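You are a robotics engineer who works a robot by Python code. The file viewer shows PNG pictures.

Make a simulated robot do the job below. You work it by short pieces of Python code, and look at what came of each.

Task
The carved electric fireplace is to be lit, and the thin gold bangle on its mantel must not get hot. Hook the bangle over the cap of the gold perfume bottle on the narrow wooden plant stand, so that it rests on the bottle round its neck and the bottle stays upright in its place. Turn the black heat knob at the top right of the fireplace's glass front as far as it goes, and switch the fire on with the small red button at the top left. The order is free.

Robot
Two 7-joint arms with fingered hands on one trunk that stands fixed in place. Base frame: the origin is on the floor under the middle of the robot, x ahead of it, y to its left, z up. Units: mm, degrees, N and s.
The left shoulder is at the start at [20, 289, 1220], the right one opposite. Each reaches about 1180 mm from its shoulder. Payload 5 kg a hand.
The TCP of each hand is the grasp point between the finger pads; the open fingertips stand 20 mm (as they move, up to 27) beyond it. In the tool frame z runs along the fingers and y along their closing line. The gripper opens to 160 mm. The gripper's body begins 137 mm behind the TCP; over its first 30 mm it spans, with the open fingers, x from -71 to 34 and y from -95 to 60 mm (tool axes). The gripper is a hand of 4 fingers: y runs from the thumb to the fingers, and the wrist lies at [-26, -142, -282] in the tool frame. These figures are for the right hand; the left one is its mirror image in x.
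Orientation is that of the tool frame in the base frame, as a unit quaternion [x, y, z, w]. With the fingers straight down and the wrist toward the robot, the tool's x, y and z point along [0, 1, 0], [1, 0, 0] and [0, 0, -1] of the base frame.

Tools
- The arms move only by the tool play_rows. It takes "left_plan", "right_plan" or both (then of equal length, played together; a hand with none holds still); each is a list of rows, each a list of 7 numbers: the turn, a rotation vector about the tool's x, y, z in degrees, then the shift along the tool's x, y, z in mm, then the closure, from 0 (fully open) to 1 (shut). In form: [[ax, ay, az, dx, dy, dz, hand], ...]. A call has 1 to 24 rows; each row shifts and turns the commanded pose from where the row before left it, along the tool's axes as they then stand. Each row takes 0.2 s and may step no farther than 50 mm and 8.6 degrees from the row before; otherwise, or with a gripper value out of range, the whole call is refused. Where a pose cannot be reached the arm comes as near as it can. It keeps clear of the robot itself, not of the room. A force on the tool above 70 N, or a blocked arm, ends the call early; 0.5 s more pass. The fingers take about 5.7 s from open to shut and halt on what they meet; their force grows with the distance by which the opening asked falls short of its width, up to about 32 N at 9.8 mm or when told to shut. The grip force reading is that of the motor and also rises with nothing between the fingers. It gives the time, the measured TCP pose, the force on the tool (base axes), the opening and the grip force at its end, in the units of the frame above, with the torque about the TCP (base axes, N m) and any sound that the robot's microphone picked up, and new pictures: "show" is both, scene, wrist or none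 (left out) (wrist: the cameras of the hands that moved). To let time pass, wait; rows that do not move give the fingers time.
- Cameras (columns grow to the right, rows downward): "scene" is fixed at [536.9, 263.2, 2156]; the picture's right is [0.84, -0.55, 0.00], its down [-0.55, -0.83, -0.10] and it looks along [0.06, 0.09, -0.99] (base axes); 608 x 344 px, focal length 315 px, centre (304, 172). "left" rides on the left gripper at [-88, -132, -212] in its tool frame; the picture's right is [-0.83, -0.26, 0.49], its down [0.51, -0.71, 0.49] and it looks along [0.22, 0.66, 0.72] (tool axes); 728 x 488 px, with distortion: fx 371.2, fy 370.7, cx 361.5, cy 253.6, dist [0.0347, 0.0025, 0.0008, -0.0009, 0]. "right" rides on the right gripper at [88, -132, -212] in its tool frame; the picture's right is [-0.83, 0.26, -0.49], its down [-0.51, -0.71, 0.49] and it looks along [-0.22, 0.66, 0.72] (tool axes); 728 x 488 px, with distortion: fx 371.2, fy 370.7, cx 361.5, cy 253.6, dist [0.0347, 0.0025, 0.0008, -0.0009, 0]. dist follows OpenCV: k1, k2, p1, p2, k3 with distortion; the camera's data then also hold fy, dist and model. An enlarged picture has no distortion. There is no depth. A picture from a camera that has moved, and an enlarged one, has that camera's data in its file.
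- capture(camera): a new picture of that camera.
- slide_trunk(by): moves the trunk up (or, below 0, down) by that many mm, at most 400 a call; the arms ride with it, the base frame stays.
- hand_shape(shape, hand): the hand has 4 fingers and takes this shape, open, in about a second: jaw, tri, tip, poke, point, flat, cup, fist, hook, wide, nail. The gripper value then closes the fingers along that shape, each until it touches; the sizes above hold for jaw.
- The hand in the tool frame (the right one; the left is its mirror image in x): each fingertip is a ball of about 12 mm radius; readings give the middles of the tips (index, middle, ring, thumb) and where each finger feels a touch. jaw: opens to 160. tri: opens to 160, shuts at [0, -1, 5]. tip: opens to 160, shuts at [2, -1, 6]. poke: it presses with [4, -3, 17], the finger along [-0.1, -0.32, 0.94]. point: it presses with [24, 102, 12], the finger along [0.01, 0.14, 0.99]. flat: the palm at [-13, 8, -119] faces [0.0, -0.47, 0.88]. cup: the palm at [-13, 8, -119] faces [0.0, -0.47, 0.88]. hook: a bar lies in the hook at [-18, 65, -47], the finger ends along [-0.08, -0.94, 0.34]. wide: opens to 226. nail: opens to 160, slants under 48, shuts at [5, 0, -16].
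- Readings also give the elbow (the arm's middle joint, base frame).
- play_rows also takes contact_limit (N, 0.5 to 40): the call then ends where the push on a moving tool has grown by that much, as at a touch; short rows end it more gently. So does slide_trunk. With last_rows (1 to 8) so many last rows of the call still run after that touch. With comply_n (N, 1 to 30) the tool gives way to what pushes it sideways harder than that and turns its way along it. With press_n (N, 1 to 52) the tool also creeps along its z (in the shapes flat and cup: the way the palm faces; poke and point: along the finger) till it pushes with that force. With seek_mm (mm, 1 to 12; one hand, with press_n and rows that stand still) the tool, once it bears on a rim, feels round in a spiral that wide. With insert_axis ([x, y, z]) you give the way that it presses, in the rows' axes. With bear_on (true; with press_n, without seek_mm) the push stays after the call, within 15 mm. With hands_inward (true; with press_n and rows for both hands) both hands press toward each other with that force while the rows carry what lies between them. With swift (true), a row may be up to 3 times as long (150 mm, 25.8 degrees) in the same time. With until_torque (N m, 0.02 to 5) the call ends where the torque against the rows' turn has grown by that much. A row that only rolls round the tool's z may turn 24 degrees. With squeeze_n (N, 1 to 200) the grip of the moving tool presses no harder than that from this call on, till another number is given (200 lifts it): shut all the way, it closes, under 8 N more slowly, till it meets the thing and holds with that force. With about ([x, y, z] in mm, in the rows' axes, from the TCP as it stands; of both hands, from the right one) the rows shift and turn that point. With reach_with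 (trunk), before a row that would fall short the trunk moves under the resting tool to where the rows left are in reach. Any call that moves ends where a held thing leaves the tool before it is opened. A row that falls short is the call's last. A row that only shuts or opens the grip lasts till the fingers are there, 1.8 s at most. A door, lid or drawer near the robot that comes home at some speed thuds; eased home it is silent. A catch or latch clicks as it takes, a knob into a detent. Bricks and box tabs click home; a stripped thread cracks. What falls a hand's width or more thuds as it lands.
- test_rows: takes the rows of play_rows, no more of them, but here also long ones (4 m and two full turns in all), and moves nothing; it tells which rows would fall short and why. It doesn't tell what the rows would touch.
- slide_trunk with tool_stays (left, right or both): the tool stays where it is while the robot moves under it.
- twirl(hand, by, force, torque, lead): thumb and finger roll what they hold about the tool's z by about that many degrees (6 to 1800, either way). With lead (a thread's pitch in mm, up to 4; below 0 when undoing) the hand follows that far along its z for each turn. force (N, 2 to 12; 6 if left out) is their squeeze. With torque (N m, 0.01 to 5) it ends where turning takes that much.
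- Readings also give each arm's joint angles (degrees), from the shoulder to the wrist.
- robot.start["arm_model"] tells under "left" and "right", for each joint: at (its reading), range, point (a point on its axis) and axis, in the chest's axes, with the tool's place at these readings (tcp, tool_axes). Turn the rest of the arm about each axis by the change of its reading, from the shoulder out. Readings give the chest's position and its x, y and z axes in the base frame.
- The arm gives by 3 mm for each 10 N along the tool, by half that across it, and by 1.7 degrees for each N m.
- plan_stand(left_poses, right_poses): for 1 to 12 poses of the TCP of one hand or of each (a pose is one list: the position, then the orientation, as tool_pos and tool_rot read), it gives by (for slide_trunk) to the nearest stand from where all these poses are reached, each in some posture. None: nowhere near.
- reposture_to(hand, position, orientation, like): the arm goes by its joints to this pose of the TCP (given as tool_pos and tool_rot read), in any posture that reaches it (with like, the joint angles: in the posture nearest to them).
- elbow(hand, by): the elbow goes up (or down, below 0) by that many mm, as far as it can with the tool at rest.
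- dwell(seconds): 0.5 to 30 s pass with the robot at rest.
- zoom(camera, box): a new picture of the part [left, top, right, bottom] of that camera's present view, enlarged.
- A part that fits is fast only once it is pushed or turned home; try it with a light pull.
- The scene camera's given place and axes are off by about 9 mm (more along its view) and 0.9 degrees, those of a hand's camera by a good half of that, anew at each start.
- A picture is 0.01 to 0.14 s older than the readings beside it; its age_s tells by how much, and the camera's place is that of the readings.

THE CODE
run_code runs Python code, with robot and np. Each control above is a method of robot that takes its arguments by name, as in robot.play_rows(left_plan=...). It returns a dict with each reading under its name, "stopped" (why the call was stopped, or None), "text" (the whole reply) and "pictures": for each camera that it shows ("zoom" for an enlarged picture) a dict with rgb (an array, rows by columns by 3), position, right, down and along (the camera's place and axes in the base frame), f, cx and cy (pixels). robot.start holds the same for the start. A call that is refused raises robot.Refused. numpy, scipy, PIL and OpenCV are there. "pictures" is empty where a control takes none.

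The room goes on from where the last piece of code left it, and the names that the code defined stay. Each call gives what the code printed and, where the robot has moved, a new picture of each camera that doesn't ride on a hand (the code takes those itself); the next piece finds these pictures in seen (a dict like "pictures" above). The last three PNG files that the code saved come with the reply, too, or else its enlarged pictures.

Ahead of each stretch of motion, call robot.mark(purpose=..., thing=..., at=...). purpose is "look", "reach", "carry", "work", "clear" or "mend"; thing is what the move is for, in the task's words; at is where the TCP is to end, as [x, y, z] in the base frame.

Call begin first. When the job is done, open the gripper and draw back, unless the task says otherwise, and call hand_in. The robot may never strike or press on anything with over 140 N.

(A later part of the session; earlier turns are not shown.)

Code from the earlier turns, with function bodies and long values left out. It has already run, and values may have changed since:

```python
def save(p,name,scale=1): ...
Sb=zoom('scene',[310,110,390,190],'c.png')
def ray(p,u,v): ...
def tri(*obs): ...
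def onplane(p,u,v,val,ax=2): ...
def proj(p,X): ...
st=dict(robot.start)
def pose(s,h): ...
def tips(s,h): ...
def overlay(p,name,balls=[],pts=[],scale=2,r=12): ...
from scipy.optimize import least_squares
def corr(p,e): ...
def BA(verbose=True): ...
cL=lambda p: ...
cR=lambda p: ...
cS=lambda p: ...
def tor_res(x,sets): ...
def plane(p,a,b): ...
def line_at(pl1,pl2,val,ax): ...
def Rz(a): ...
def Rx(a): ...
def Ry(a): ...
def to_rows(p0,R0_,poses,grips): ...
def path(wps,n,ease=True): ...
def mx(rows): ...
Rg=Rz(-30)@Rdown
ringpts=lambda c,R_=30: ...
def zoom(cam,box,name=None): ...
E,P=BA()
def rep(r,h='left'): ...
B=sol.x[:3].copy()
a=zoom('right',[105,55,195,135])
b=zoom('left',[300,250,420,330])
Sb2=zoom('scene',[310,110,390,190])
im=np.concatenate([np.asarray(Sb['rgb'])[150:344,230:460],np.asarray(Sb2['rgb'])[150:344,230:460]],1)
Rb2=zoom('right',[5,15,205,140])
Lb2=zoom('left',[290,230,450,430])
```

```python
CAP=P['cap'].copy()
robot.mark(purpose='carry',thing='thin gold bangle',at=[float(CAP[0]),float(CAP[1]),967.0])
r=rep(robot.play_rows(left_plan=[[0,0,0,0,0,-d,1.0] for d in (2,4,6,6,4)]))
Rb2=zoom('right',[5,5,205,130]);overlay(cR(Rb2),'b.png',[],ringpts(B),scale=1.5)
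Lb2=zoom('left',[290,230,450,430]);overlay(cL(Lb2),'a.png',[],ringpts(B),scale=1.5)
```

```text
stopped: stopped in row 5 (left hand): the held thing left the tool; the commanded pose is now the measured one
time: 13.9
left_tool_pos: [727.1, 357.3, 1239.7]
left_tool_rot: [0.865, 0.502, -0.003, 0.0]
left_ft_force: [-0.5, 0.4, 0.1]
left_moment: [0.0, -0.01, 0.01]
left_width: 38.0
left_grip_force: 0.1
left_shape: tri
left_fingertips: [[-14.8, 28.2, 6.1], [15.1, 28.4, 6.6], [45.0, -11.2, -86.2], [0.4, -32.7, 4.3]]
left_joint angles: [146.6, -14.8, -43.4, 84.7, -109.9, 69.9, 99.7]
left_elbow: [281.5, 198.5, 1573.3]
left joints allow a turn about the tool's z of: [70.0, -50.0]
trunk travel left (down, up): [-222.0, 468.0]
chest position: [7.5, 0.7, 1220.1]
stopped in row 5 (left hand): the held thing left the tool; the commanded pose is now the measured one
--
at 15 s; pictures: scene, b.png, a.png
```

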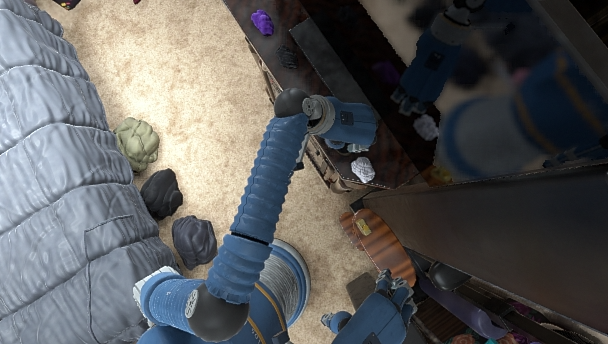

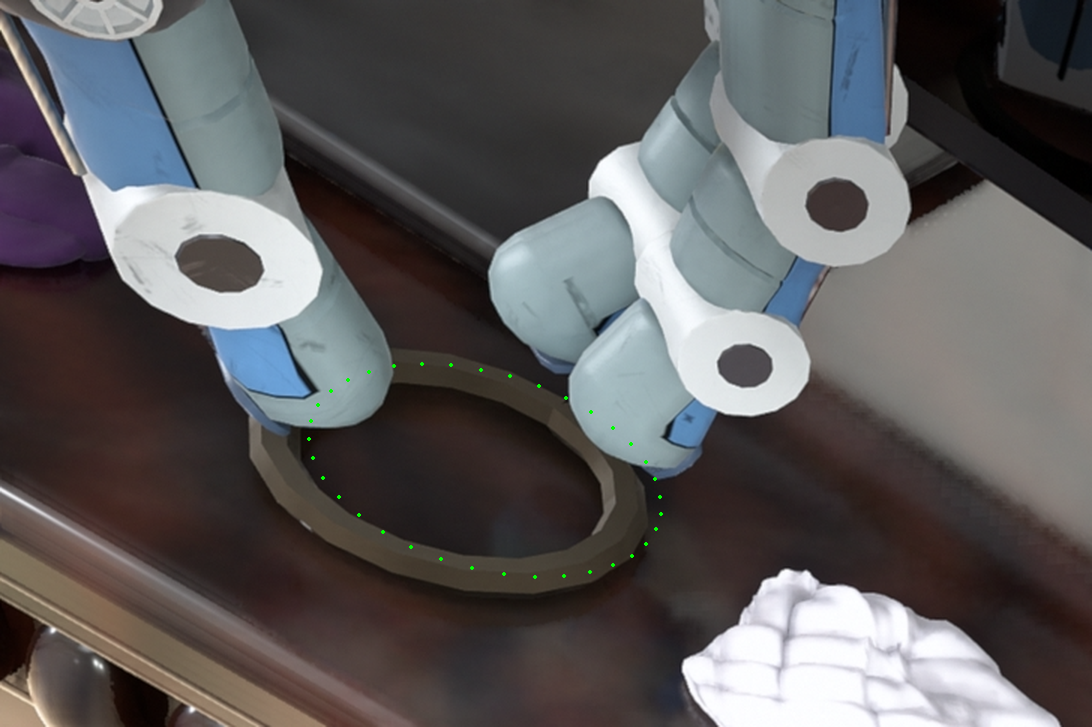

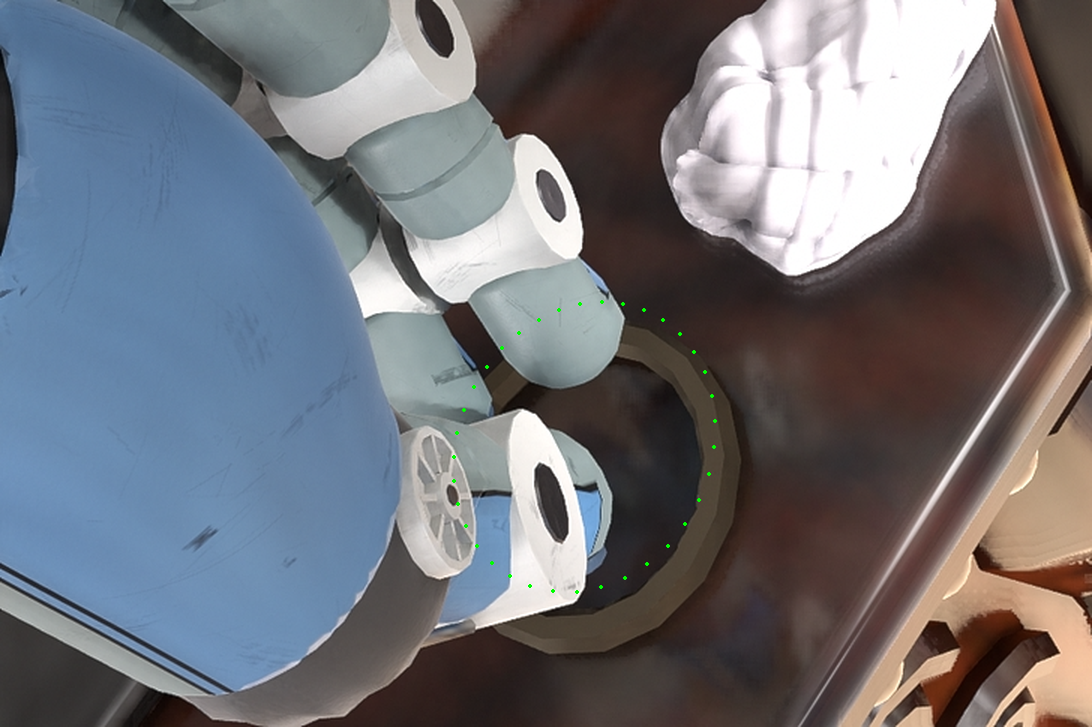

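```python
robot.mark(purpose='mend',thing='thin gold bangle',at=[721.0,359.0,1205.0])
r=rep(robot.hand_shape(shape='nail',hand='left'))
La=zoom('left',[290,230,450,430],'a.png')
r=rep(robot.play_rows(left_plan=[[0,0,0,0,0,0,0.22],[0,0,0,0,0,0,0.44]],squeeze_n=200))
Rb3=zoom('right',[0,0,205,130]);overlay(cR(Rb3),'b.png',tips(st,'left')[[0,3]],[],scale=2)
Lb3=zoom('left',[290,220,450,460]);overlay(cL(Lb3),'c.png',tips(st,'left')[[0,3]],[],scale=2)
```

```text
stopped: None
time: 16.0
left_tool_pos: [727.1, 357.3, 1239.5]
left_tool_rot: [0.865, 0.502, -0.002, 0.001]
left_ft_force: [-0.2, -1.3, -0.7]
left_moment: [0.04, 0.0, -0.02]
left_width: 150.2
left_grip_force: 0.3
left_shape: nail
left_fingertips: [[-1.5, 87.1, 5.7], [15.4, -7.1, -73.3], [45.0, -11.2, -86.2], [-0.2, -89.5, 3.7]]
left_joint angles: [146.6, -14.8, -43.4, 84.8, -109.9, 69.9, 99.7]
left_elbow: [281.5, 198.5, 1573.3]
trunk travel left (down, up): [-222.0, 468.0]
chest position: [7.6, 0.7, 1220.1]
--
stopped: None
time: 20.4
left_tool_pos: [727.1, 357.3, 1239.3]
left_tool_rot: [0.865, 0.502, -0.003, 0.0]
left_ft_force: [0.7, 0.4, -0.6]
left_mean force: [-0.03, -0.07, -0.17]
left_moment: [0.02, 0.01, -0.01]
left_width: 89.4
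left_grip_force: 0.1
left_shape: nail
left_fingertips: [[0.0, 56.8, 5.7], [15.5, -6.1, -73.4], [45.0, -10.9, -85.8], [-0.3, -58.7, 4.8]]
left_joint angles: [146.6, -14.8, -43.4, 84.8, -109.9, 69.9, 99.7]
left_elbow: [281.5, 198.5, 1573.3]
left joints allow a turn about the tool's z of: [70.0, -50.0]
trunk travel left (down, up): [-222.0, 468.0]
chest position: [7.6, 0.7, 1220.1]
--
at 20 s; pictures: scene, a.png, b.png, c.png
```

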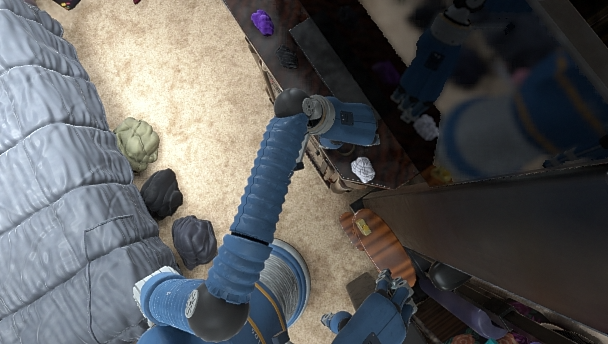

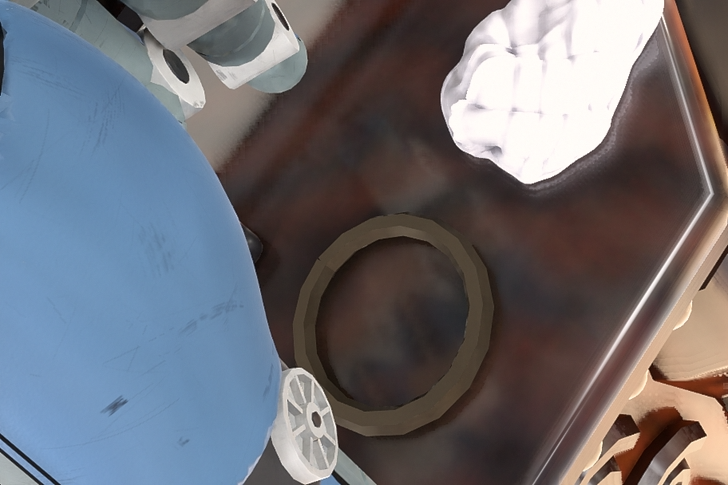

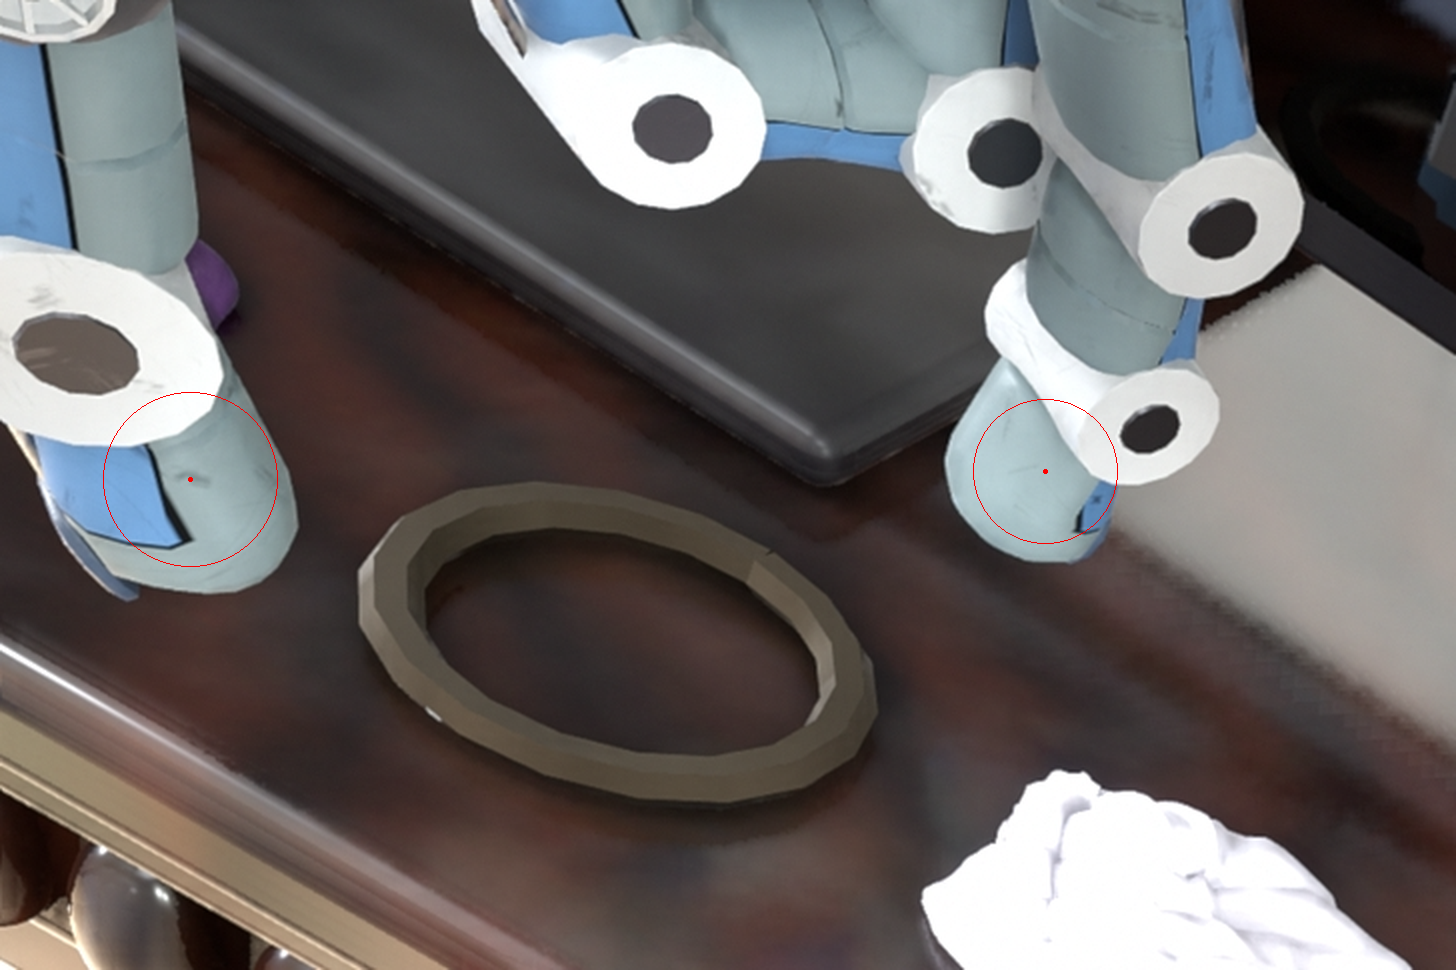

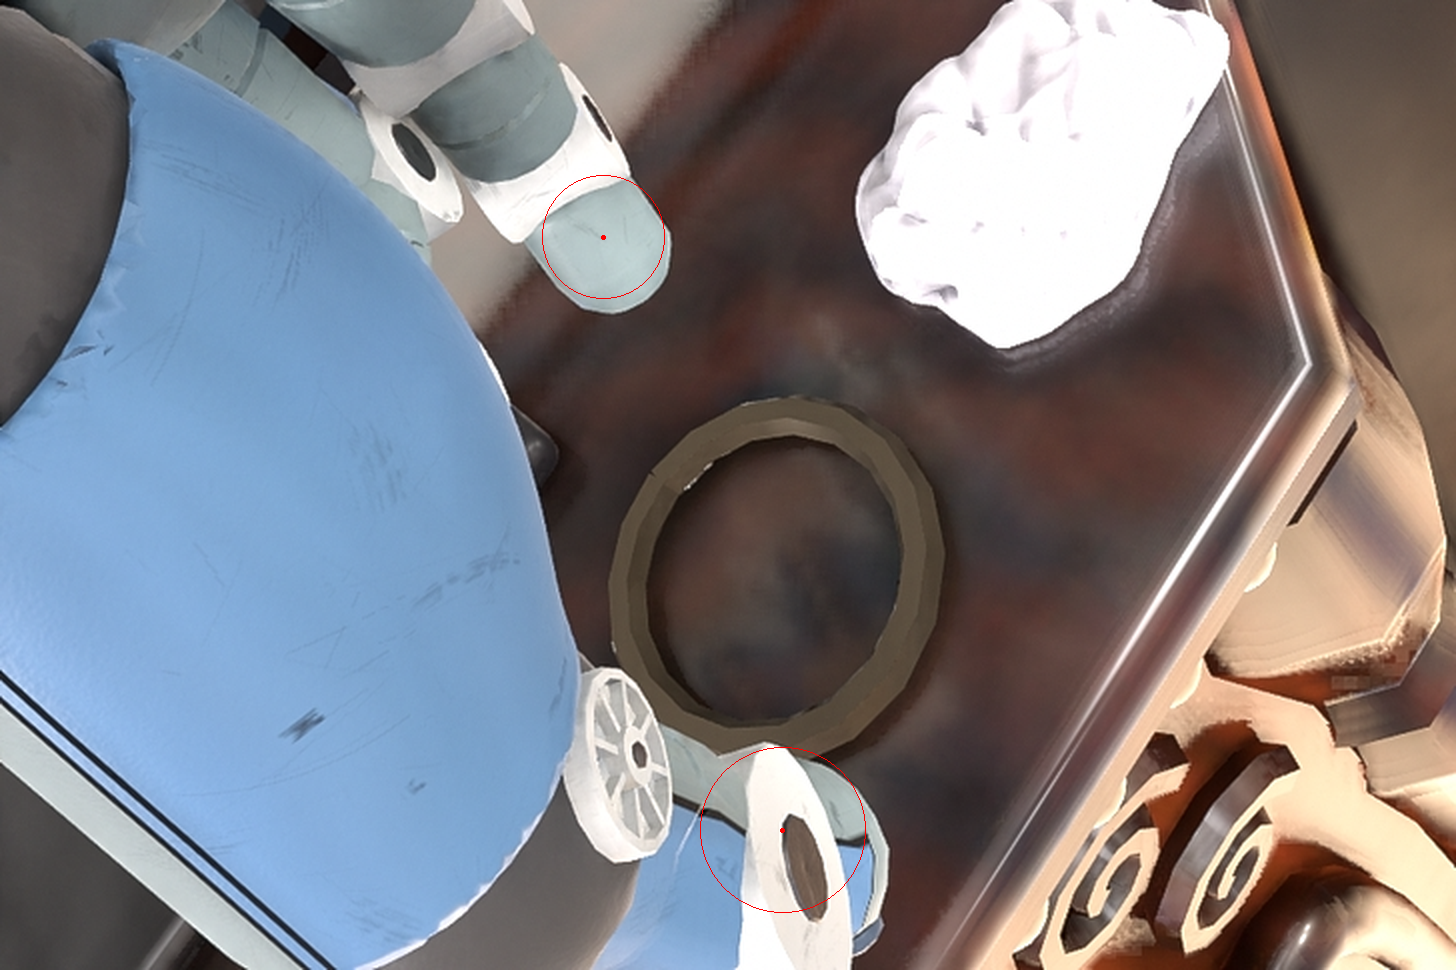

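```python
ims=[];NP={}
for gq in (0.6,0.7):
    r=robot.play_rows(left_plan=[[0,0,0,0,0,0,gq]]);st.update({k:v for k,v in r.items() if k not in('pictures','text')})
    print(r['time'],r['left_width'],r['left_fingertips'],r['left_tool_pos'])
    a=zoom('right',[0,0,205,130]);b=zoom('left',[290,220,450,460]);NP[gq]=(a,b,dict(st))
    ims.append(np.concatenate([a['rgb'],b['rgb']],1))
save({'rgb':np.concatenate(ims,0)},'a.png')
overlay(cR(a),'b.png',tips(st,'left')[[0,3]],[],scale=2);overlay(cL(b),'c.png',tips(st,'left')[[0,3]],[],scale=2)
```

```text
22.1 68.3 [[-2.8, 29.1, -1.7], [15.4, -5.6, -83.5], [45.1, -9.9, -96.9], [-1.5, -30.9, 1.0]] [727.1, 357.3, 1239.3]
23.4 47.3 [[-4.5, 35.9, -15.4], [16.6, -5.7, -73.9], [44.7, -11.7, -87.2], [-3.5, -37.7, -15.7]] [727.1, 357.3, 1239.3]
at 23 s; pictures: scene, a.png, b.png, c.png
```

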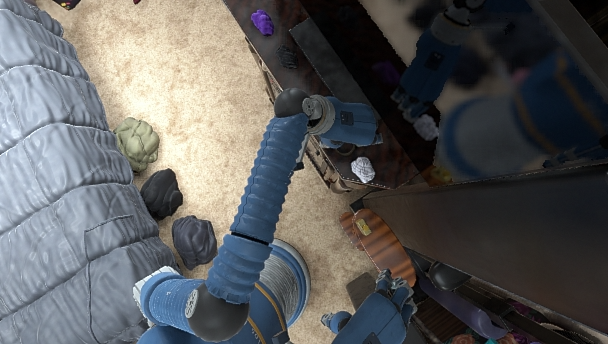

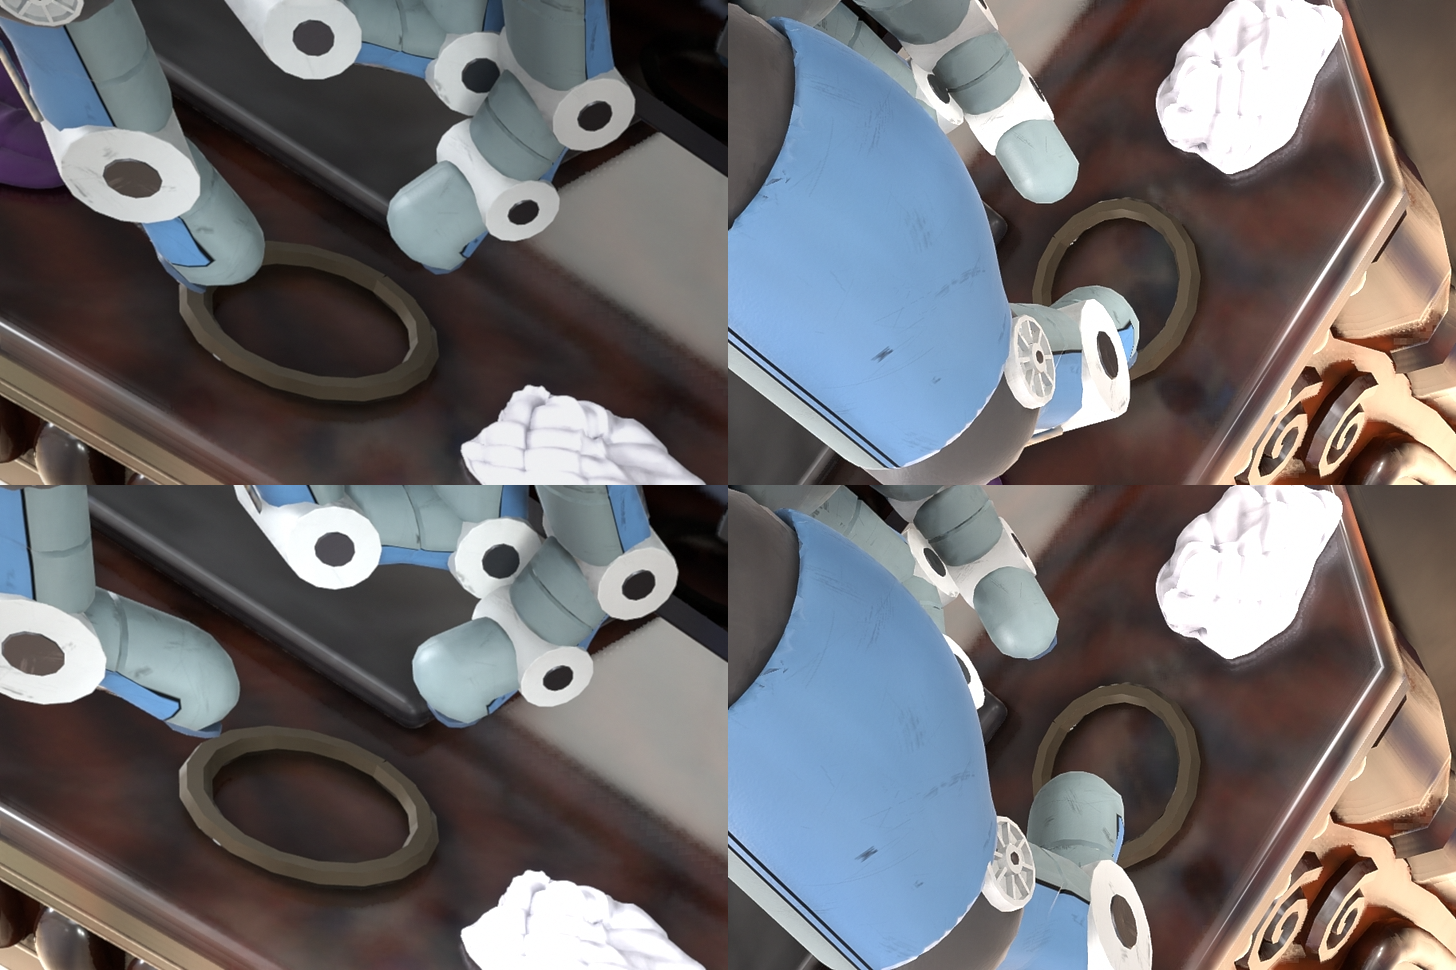

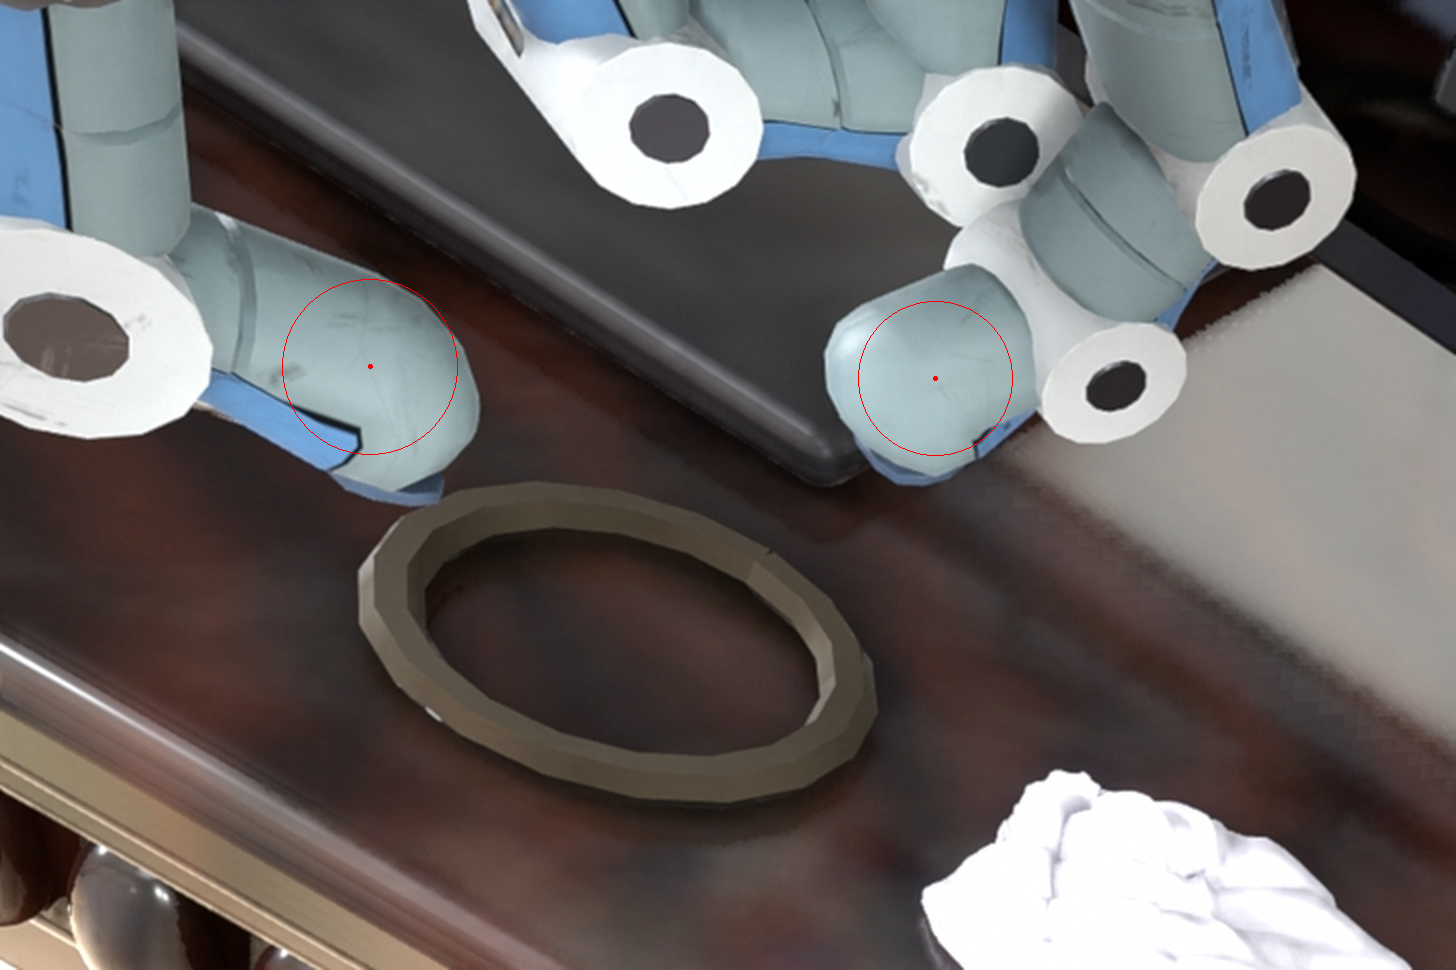

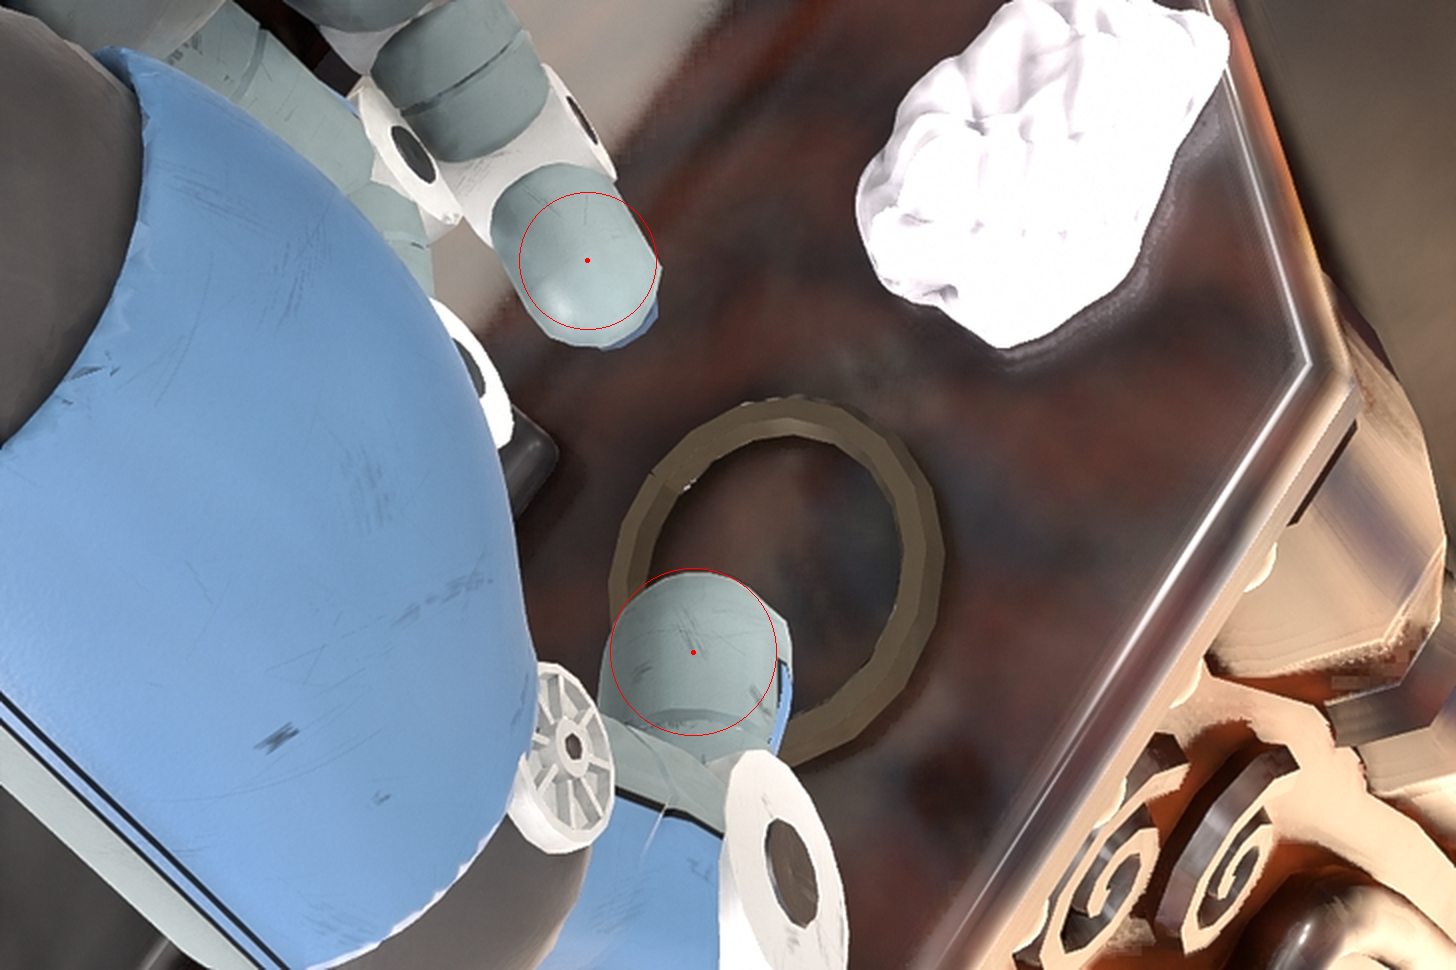

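```python
pt,Rt_=pose(st,'left')
def ontool(p,u,v,val,ax=0,s=None):
    pt,Rt_=pose(s or st,'left');o,d=ray(p,u,v);o=Rt_.T@(o-pt);d=Rt_.T@d;return (o+d*(val-o[ax])/d[ax]).round(1)
a,b,_=NP[0.7]
for nm,u,v,x in [('thumb nail',442,488,-4),('index nail',872,465,-4),('thumb apex',480,405,-4),('index apex',826,370,-4),('DIP',1115,385,-17),('PIP',1277,198,-22),('thumb IP',66,337,-20)]:
    print(nm,ontool(cR(a),u/2,v/2,x))
o3=[(u/2,v/2) for u,v in [(613,645),(609,585),(621,522),(650,472),(690,432),(737,406),(785,396),(832,401),(875,423),(911,458),(935,500),(945,550),(939,612),(913,673),(870,725),(822,752),(652,640),(646,590),(657,535),(680,494),(712,462),(748,442),(790,436),(830,444),(865,467),(890,503),(901,550),(897,605),(872,658),(836,698),(790,718)]]
o4=[(u/2,v/2) for u,v in [(359,610),(359,570),(398,520),(462,490),(540,482),(615,492),(695,518),(768,550),(825,598),(868,660),(877,710),(853,755),(805,788),(730,802),(650,797),(558,775),(470,740),(400,682),(425,600),(432,578),(465,548),(520,530),(585,531),(660,548),(725,572),(780,610),(812,655),(820,700),(800,732),(755,752),(690,759),(615,750),(540,725),(475,688),(435,645)]]
sol=least_squares(tor_res,[722,359,1204,30,3.6],args=([(cR(a),o4),(cL(b),o3)],));print(sol.x.round(2),np.std(sol.fun))
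z1=zoom('right',[35,35,95,75],'a.png');z2=zoom('right',[100,30,160,70],'b.png');z3=zoom('left',[310,280,370,320],'c.png')
```

```text
thumb nail [ -4.  -30.6   3.7]
index nail [-4.  27.5  0.7]
thumb apex [ -4.  -25.2 -10. ]
index apex [ -4.   20.3 -16.2]
DIP [-17.   56.3 -24.5]
PIP [-22.   74.4 -61.2]
thumb IP [-20.  -74.7 -32.6]
[ 722.5   360.59 1202.13   29.9     3.56] 0.5001692101266381
at 23 s; pictures: a.png, b.png, c.png
```

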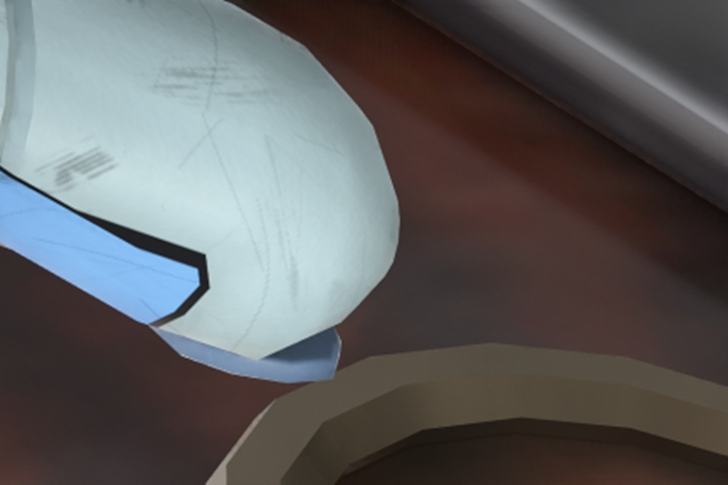

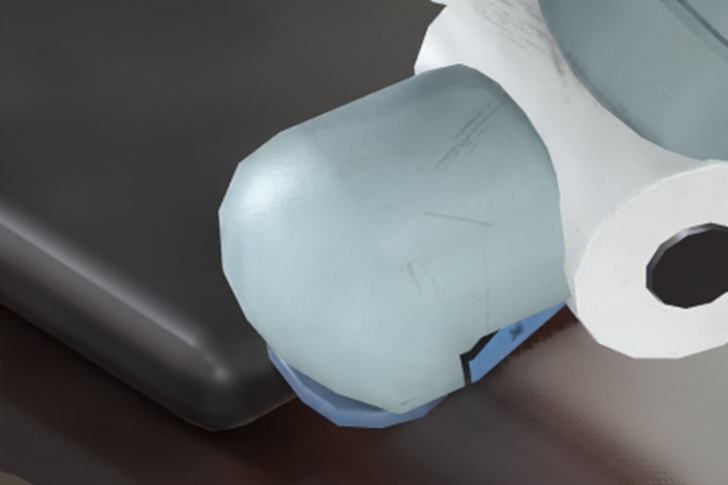

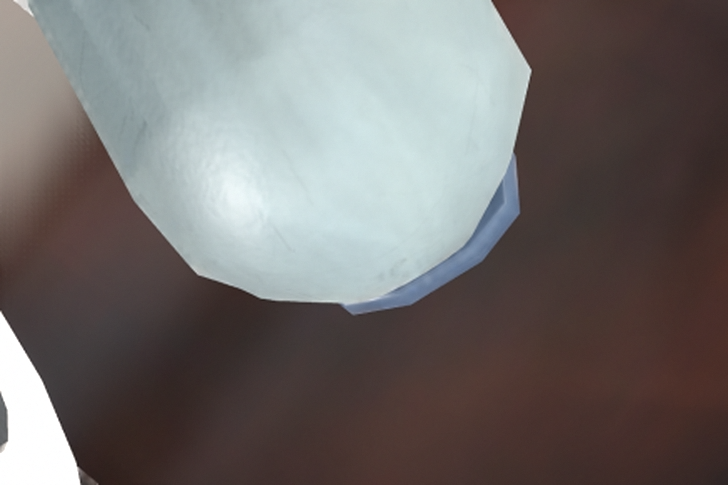

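```python
B=np.array([722.0,360.0,1203.6])
g=B-Rg@np.array([-3.5,-1.0,0]);g[2]=1228
p0,R0m=pose(st,'left')
ps=path([(p0,R0m),(g,Rg)],5)
r=rep(robot.play_rows(left_plan=to_rows(p0,R0m,ps,[.68,.66,.64,.64,.64])))
a=zoom('right',[0,0,205,130]);b=zoom('left',[290,220,450,460]);NP[.64]=(a,b,dict(st))
overlay(cR(a),'b.png',tips(st,'left')[[0,3]],ringpts(B),scale=2);overlay(cL(b),'c.png',tips(st,'left')[[0,3]],ringpts(B),scale=2)
```

```text
stopped: None
time: 24.6
left_tool_pos: [724.4, 362.3, 1229.6]
left_tool_rot: [0.864, 0.503, 0.001, 0.0]
left_ft_force: [0.1, -0.4, 0.3]
left_moment: [0.02, 0.02, 0.0]
left_width: 57.1
left_grip_force: 0.1
left_shape: nail
left_fingertips: [[-1.1, 41.1, -5.2], [16.6, -5.7, -73.9], [44.7, -11.7, -87.2], [-2.6, -42.7, -9.0]]
left_joint angles: [146.5, -14.7, -43.2, 86.3, -109.2, 68.9, 97.9]
left_elbow: [283.1, 197.6, 1571.8]
left joints allow a turn about the tool's z of: [80.0, -50.0]
trunk travel left (down, up): [-222.0, 468.0]
chest position: [7.6, 0.8, 1220.1]
--
at 25 s; pictures: scene, b.png, c.png
```

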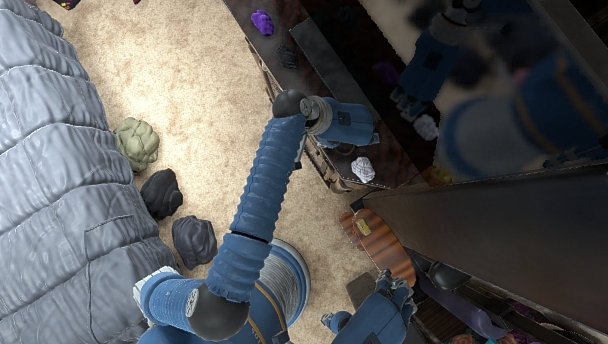

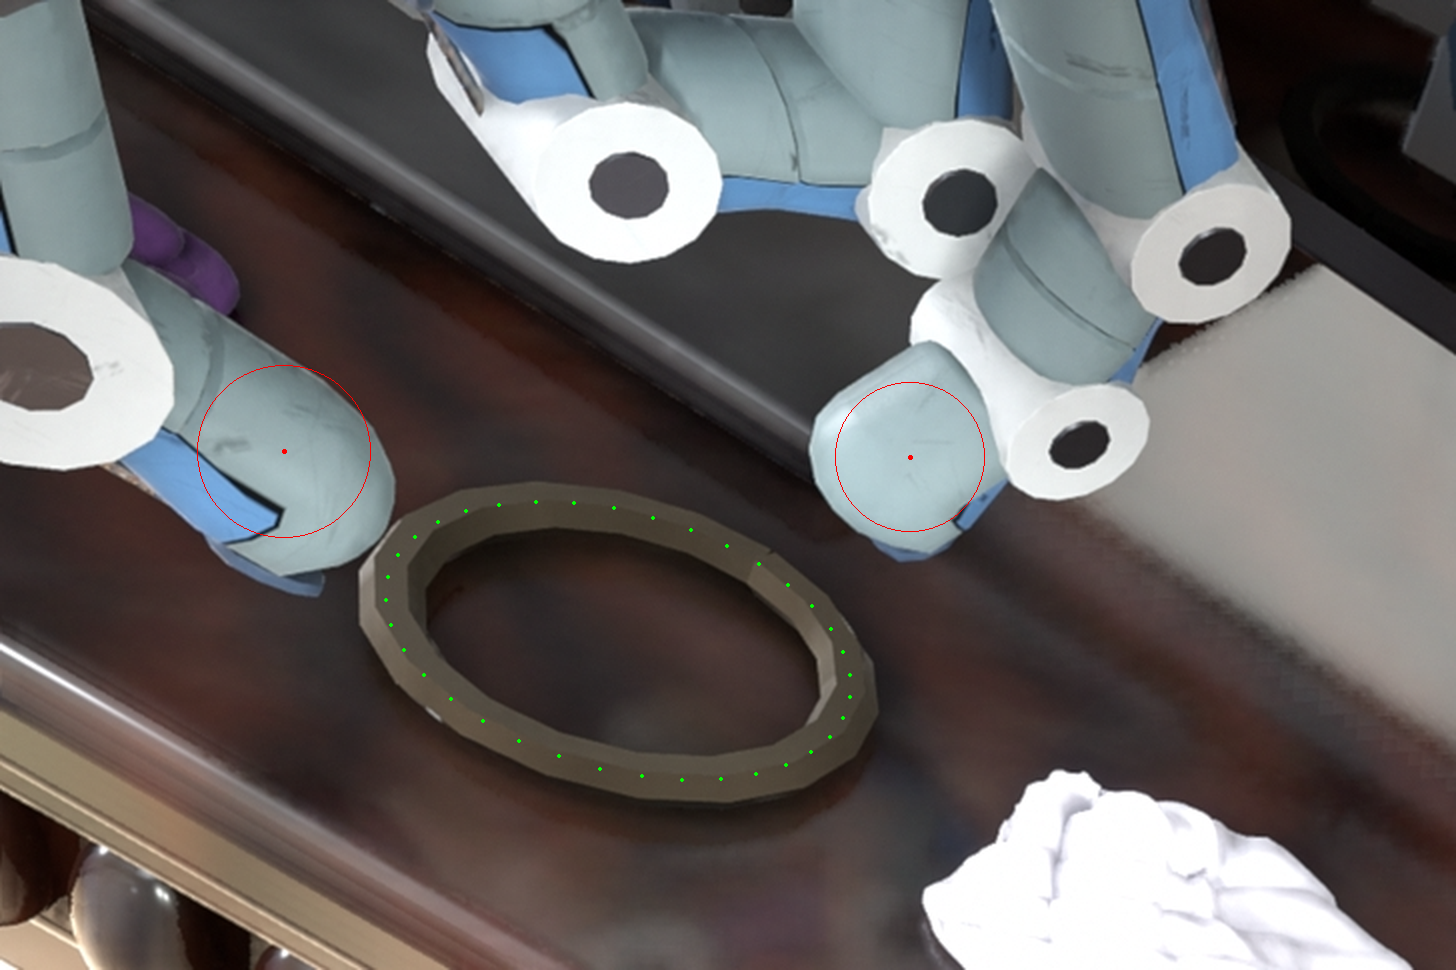

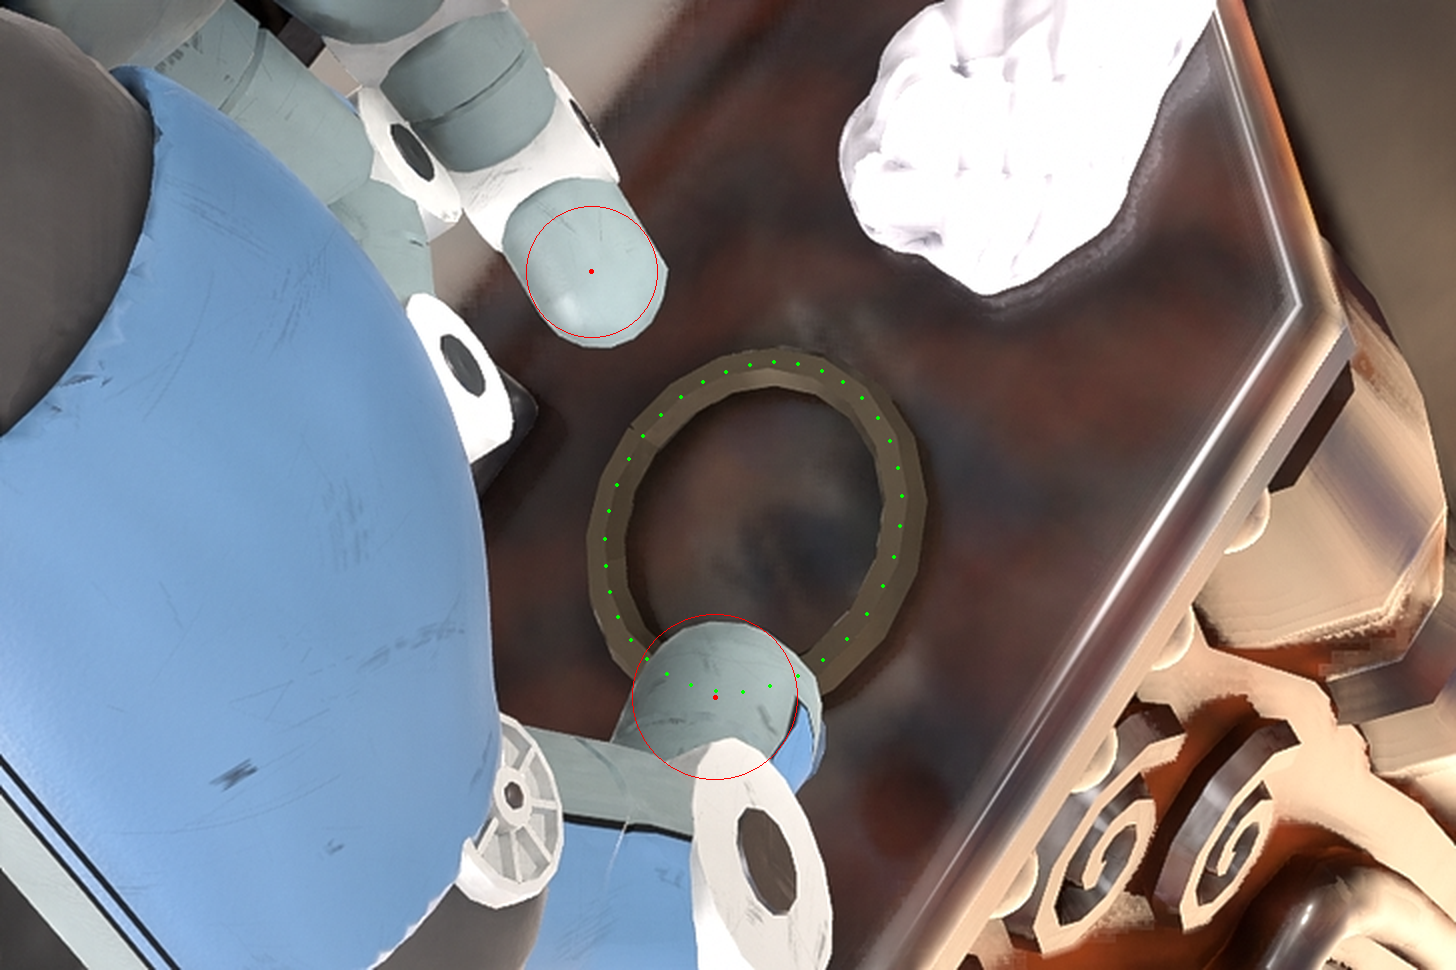

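```python
pt,Rt_=pose(st,'left')
for nm,u,v,x in [('thumb nail',323,582,-2.6),('index nail',888,551,-1.1)]:
    print(nm,ontool(cR(a),u/2,v/2,x))
o5=[(u/2,v/2) for u,v in [(591,605),(586,540),(599,477),(629,426),(671,383),(719,356),(768,347),(815,352),(858,374),(894,408),(918,450),(928,502),(922,565),(896,629),(850,681),(632,600),(624,548),(635,492),(659,448),(692,414),(730,393),(773,386),(812,394),(848,418),(873,454),(884,500),(880,556),(855,612),(817,648)]]
sol=least_squares(tor_res,[722,359,1204,30,3.6],args=([(cR(a),o4),(cL(b),o5)],));print(sol.x.round(2),np.std(sol.fun),Rt_.T@(sol.x[:3]-pt))
```

```text
thumb nail [ -2.6 -40.1  13.3]
index nail [-1.1 38.5 12.9]
[ 722.    360.23 1202.67   29.98    3.55] 0.5938082697722769 [-3.02851993 -1.09532554 26.92336455]
at 25 s; pictures: none, as the robot has not moved
```

```python
r=rep(robot.play_rows(left_plan=[[0,0,0,0,0,4.5,.64]]*2+[[0,0,0,0,0,3,.66]]*2+[[0,0,0,0,0,1.5,.66]]*7,contact_limit=2.0))
a=zoom('right',[10,20,180,125],'a.png');b=zoom('left',[290,240,450,420],'b.png')
save(a,'a.png',1.7);save(b,'b.png',1.7)
```

```text
stopped: stopped in row 8 (left hand): the force on the tool changed by as much as was asked; the commanded pose now lies on the row's line, as far along as the tool got
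time: 26.7
left_tool_pos: [725.3, 361.9, 1210.7]
left_tool_rot: [0.865, 0.502, 0.0, -0.001]
left_ft_force: [-0.6, 0.1, 0.3]
left_moment: [-0.02, 0.01, 0.0]
left_width: 52.4
left_grip_force: 4.0
left_shape: nail
left_fingertips: [[-3.5, 36.1, -9.9], [15.1, -4.8, -88.4], [45.4, -7.8, -100.4], [-2.2, -37.4, -11.6]]
left_joint angles: [145.9, -14.9, -42.8, 87.9, -108.2, 67.6, 96.1]
left_elbow: [290.3, 198.9, 1570.2]
left joints allow a turn about the tool's z of: [80.0, -50.0]
trunk travel left (down, up): [-222.0, 468.0]
chest position: [7.7, 0.7, 1220.1]
stopped in row 8 (left hand): the force on the tool changed by as much as was asked; the commanded pose now lies on the row's line, as far along as the tool got
--
at 27 s; pictures: scene, a.png, b.png
```

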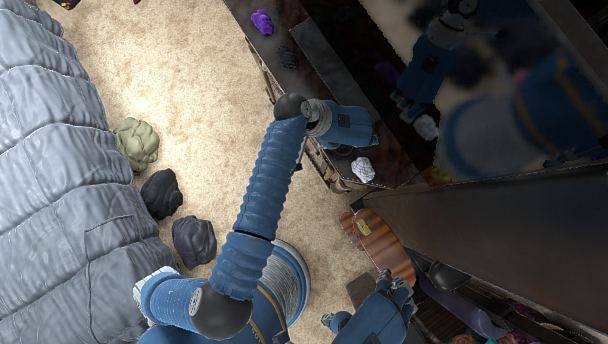

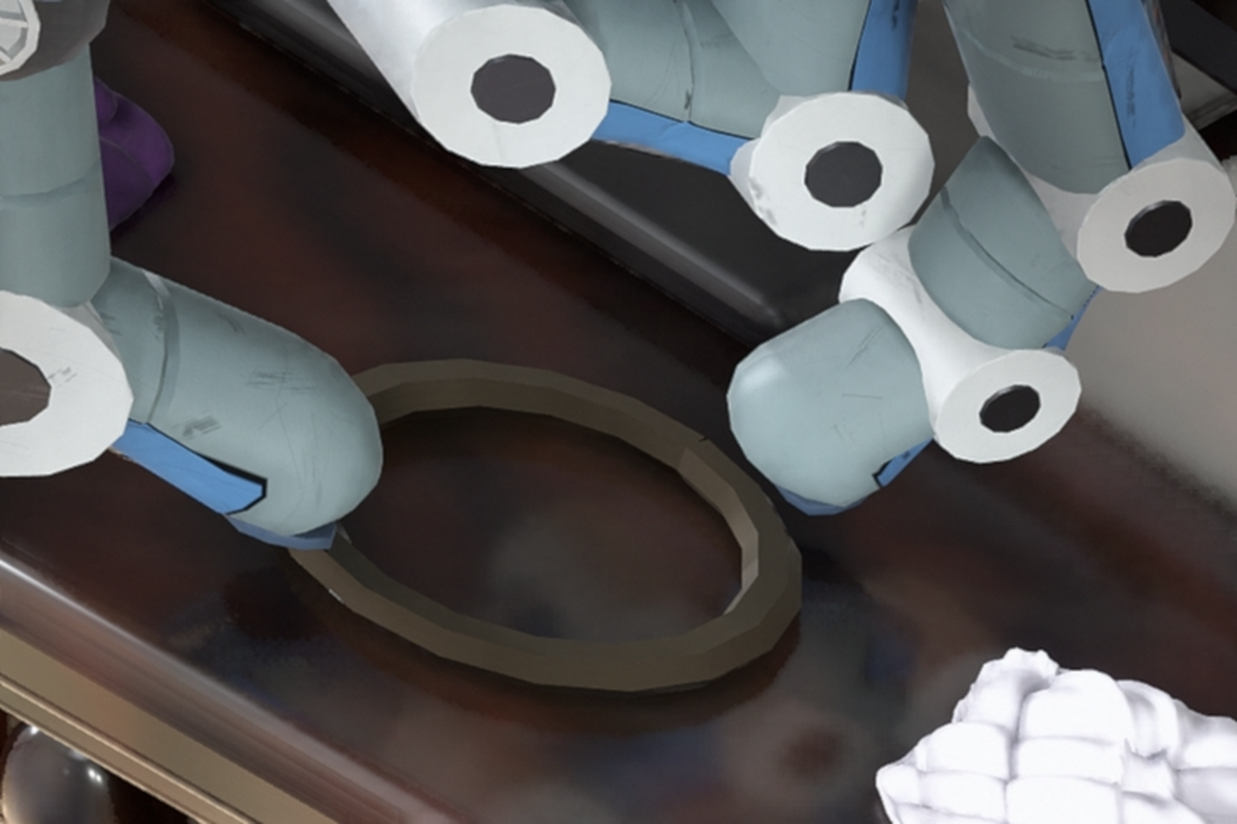

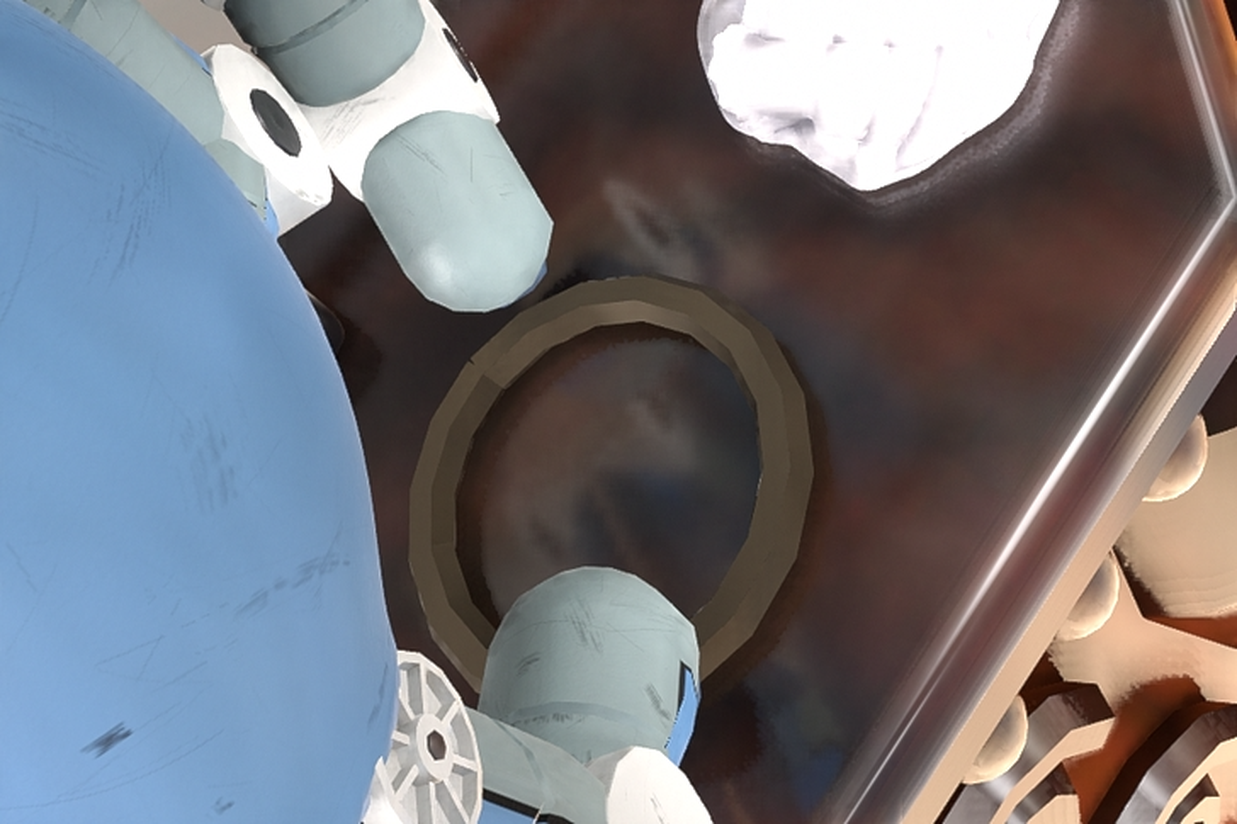

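```python
def look():
    global a,b
    a=zoom('right',[10,20,180,125]);b=zoom('left',[290,240,450,420]);save(a,'a.png',1.7);save(b,'b.png',1.7)
r=rep(robot.play_rows(left_plan=[[0,0,0,0,0,0,.66]]*2))
look()
```

```text
stopped: None
time: 27.6
left_tool_pos: [725.3, 363.0, 1212.1]
left_tool_rot: [0.865, 0.502, 0.0, 0.0]
left_ft_force: [0.7, 0.2, 1.5]
left_mean force: [0.02, -0.11, 0.33]
left_moment: [0.01, 0.03, -0.03]
left_width: 54.1
left_grip_force: 0.0
left_shape: nail
left_fingertips: [[-3.0, 39.9, -9.4], [16.0, -6.4, -72.8], [44.9, -11.8, -86.9], [-3.1, -40.4, -12.0]]
left_touch: [-, -, -, [4.2, -34.4, 4.6]]
left_joint angles: [145.9, -14.8, -42.8, 87.8, -108.2, 67.7, 96.1]
left_elbow: [288.9, 198.7, 1570.5]
left joints allow a turn about the tool's z of: [80.0, -50.0]
trunk travel left (down, up): [-222.0, 468.0]
chest position: [7.6, 0.7, 1220.1]
--
at 28 s; pictures: scene, a.png, b.png
```

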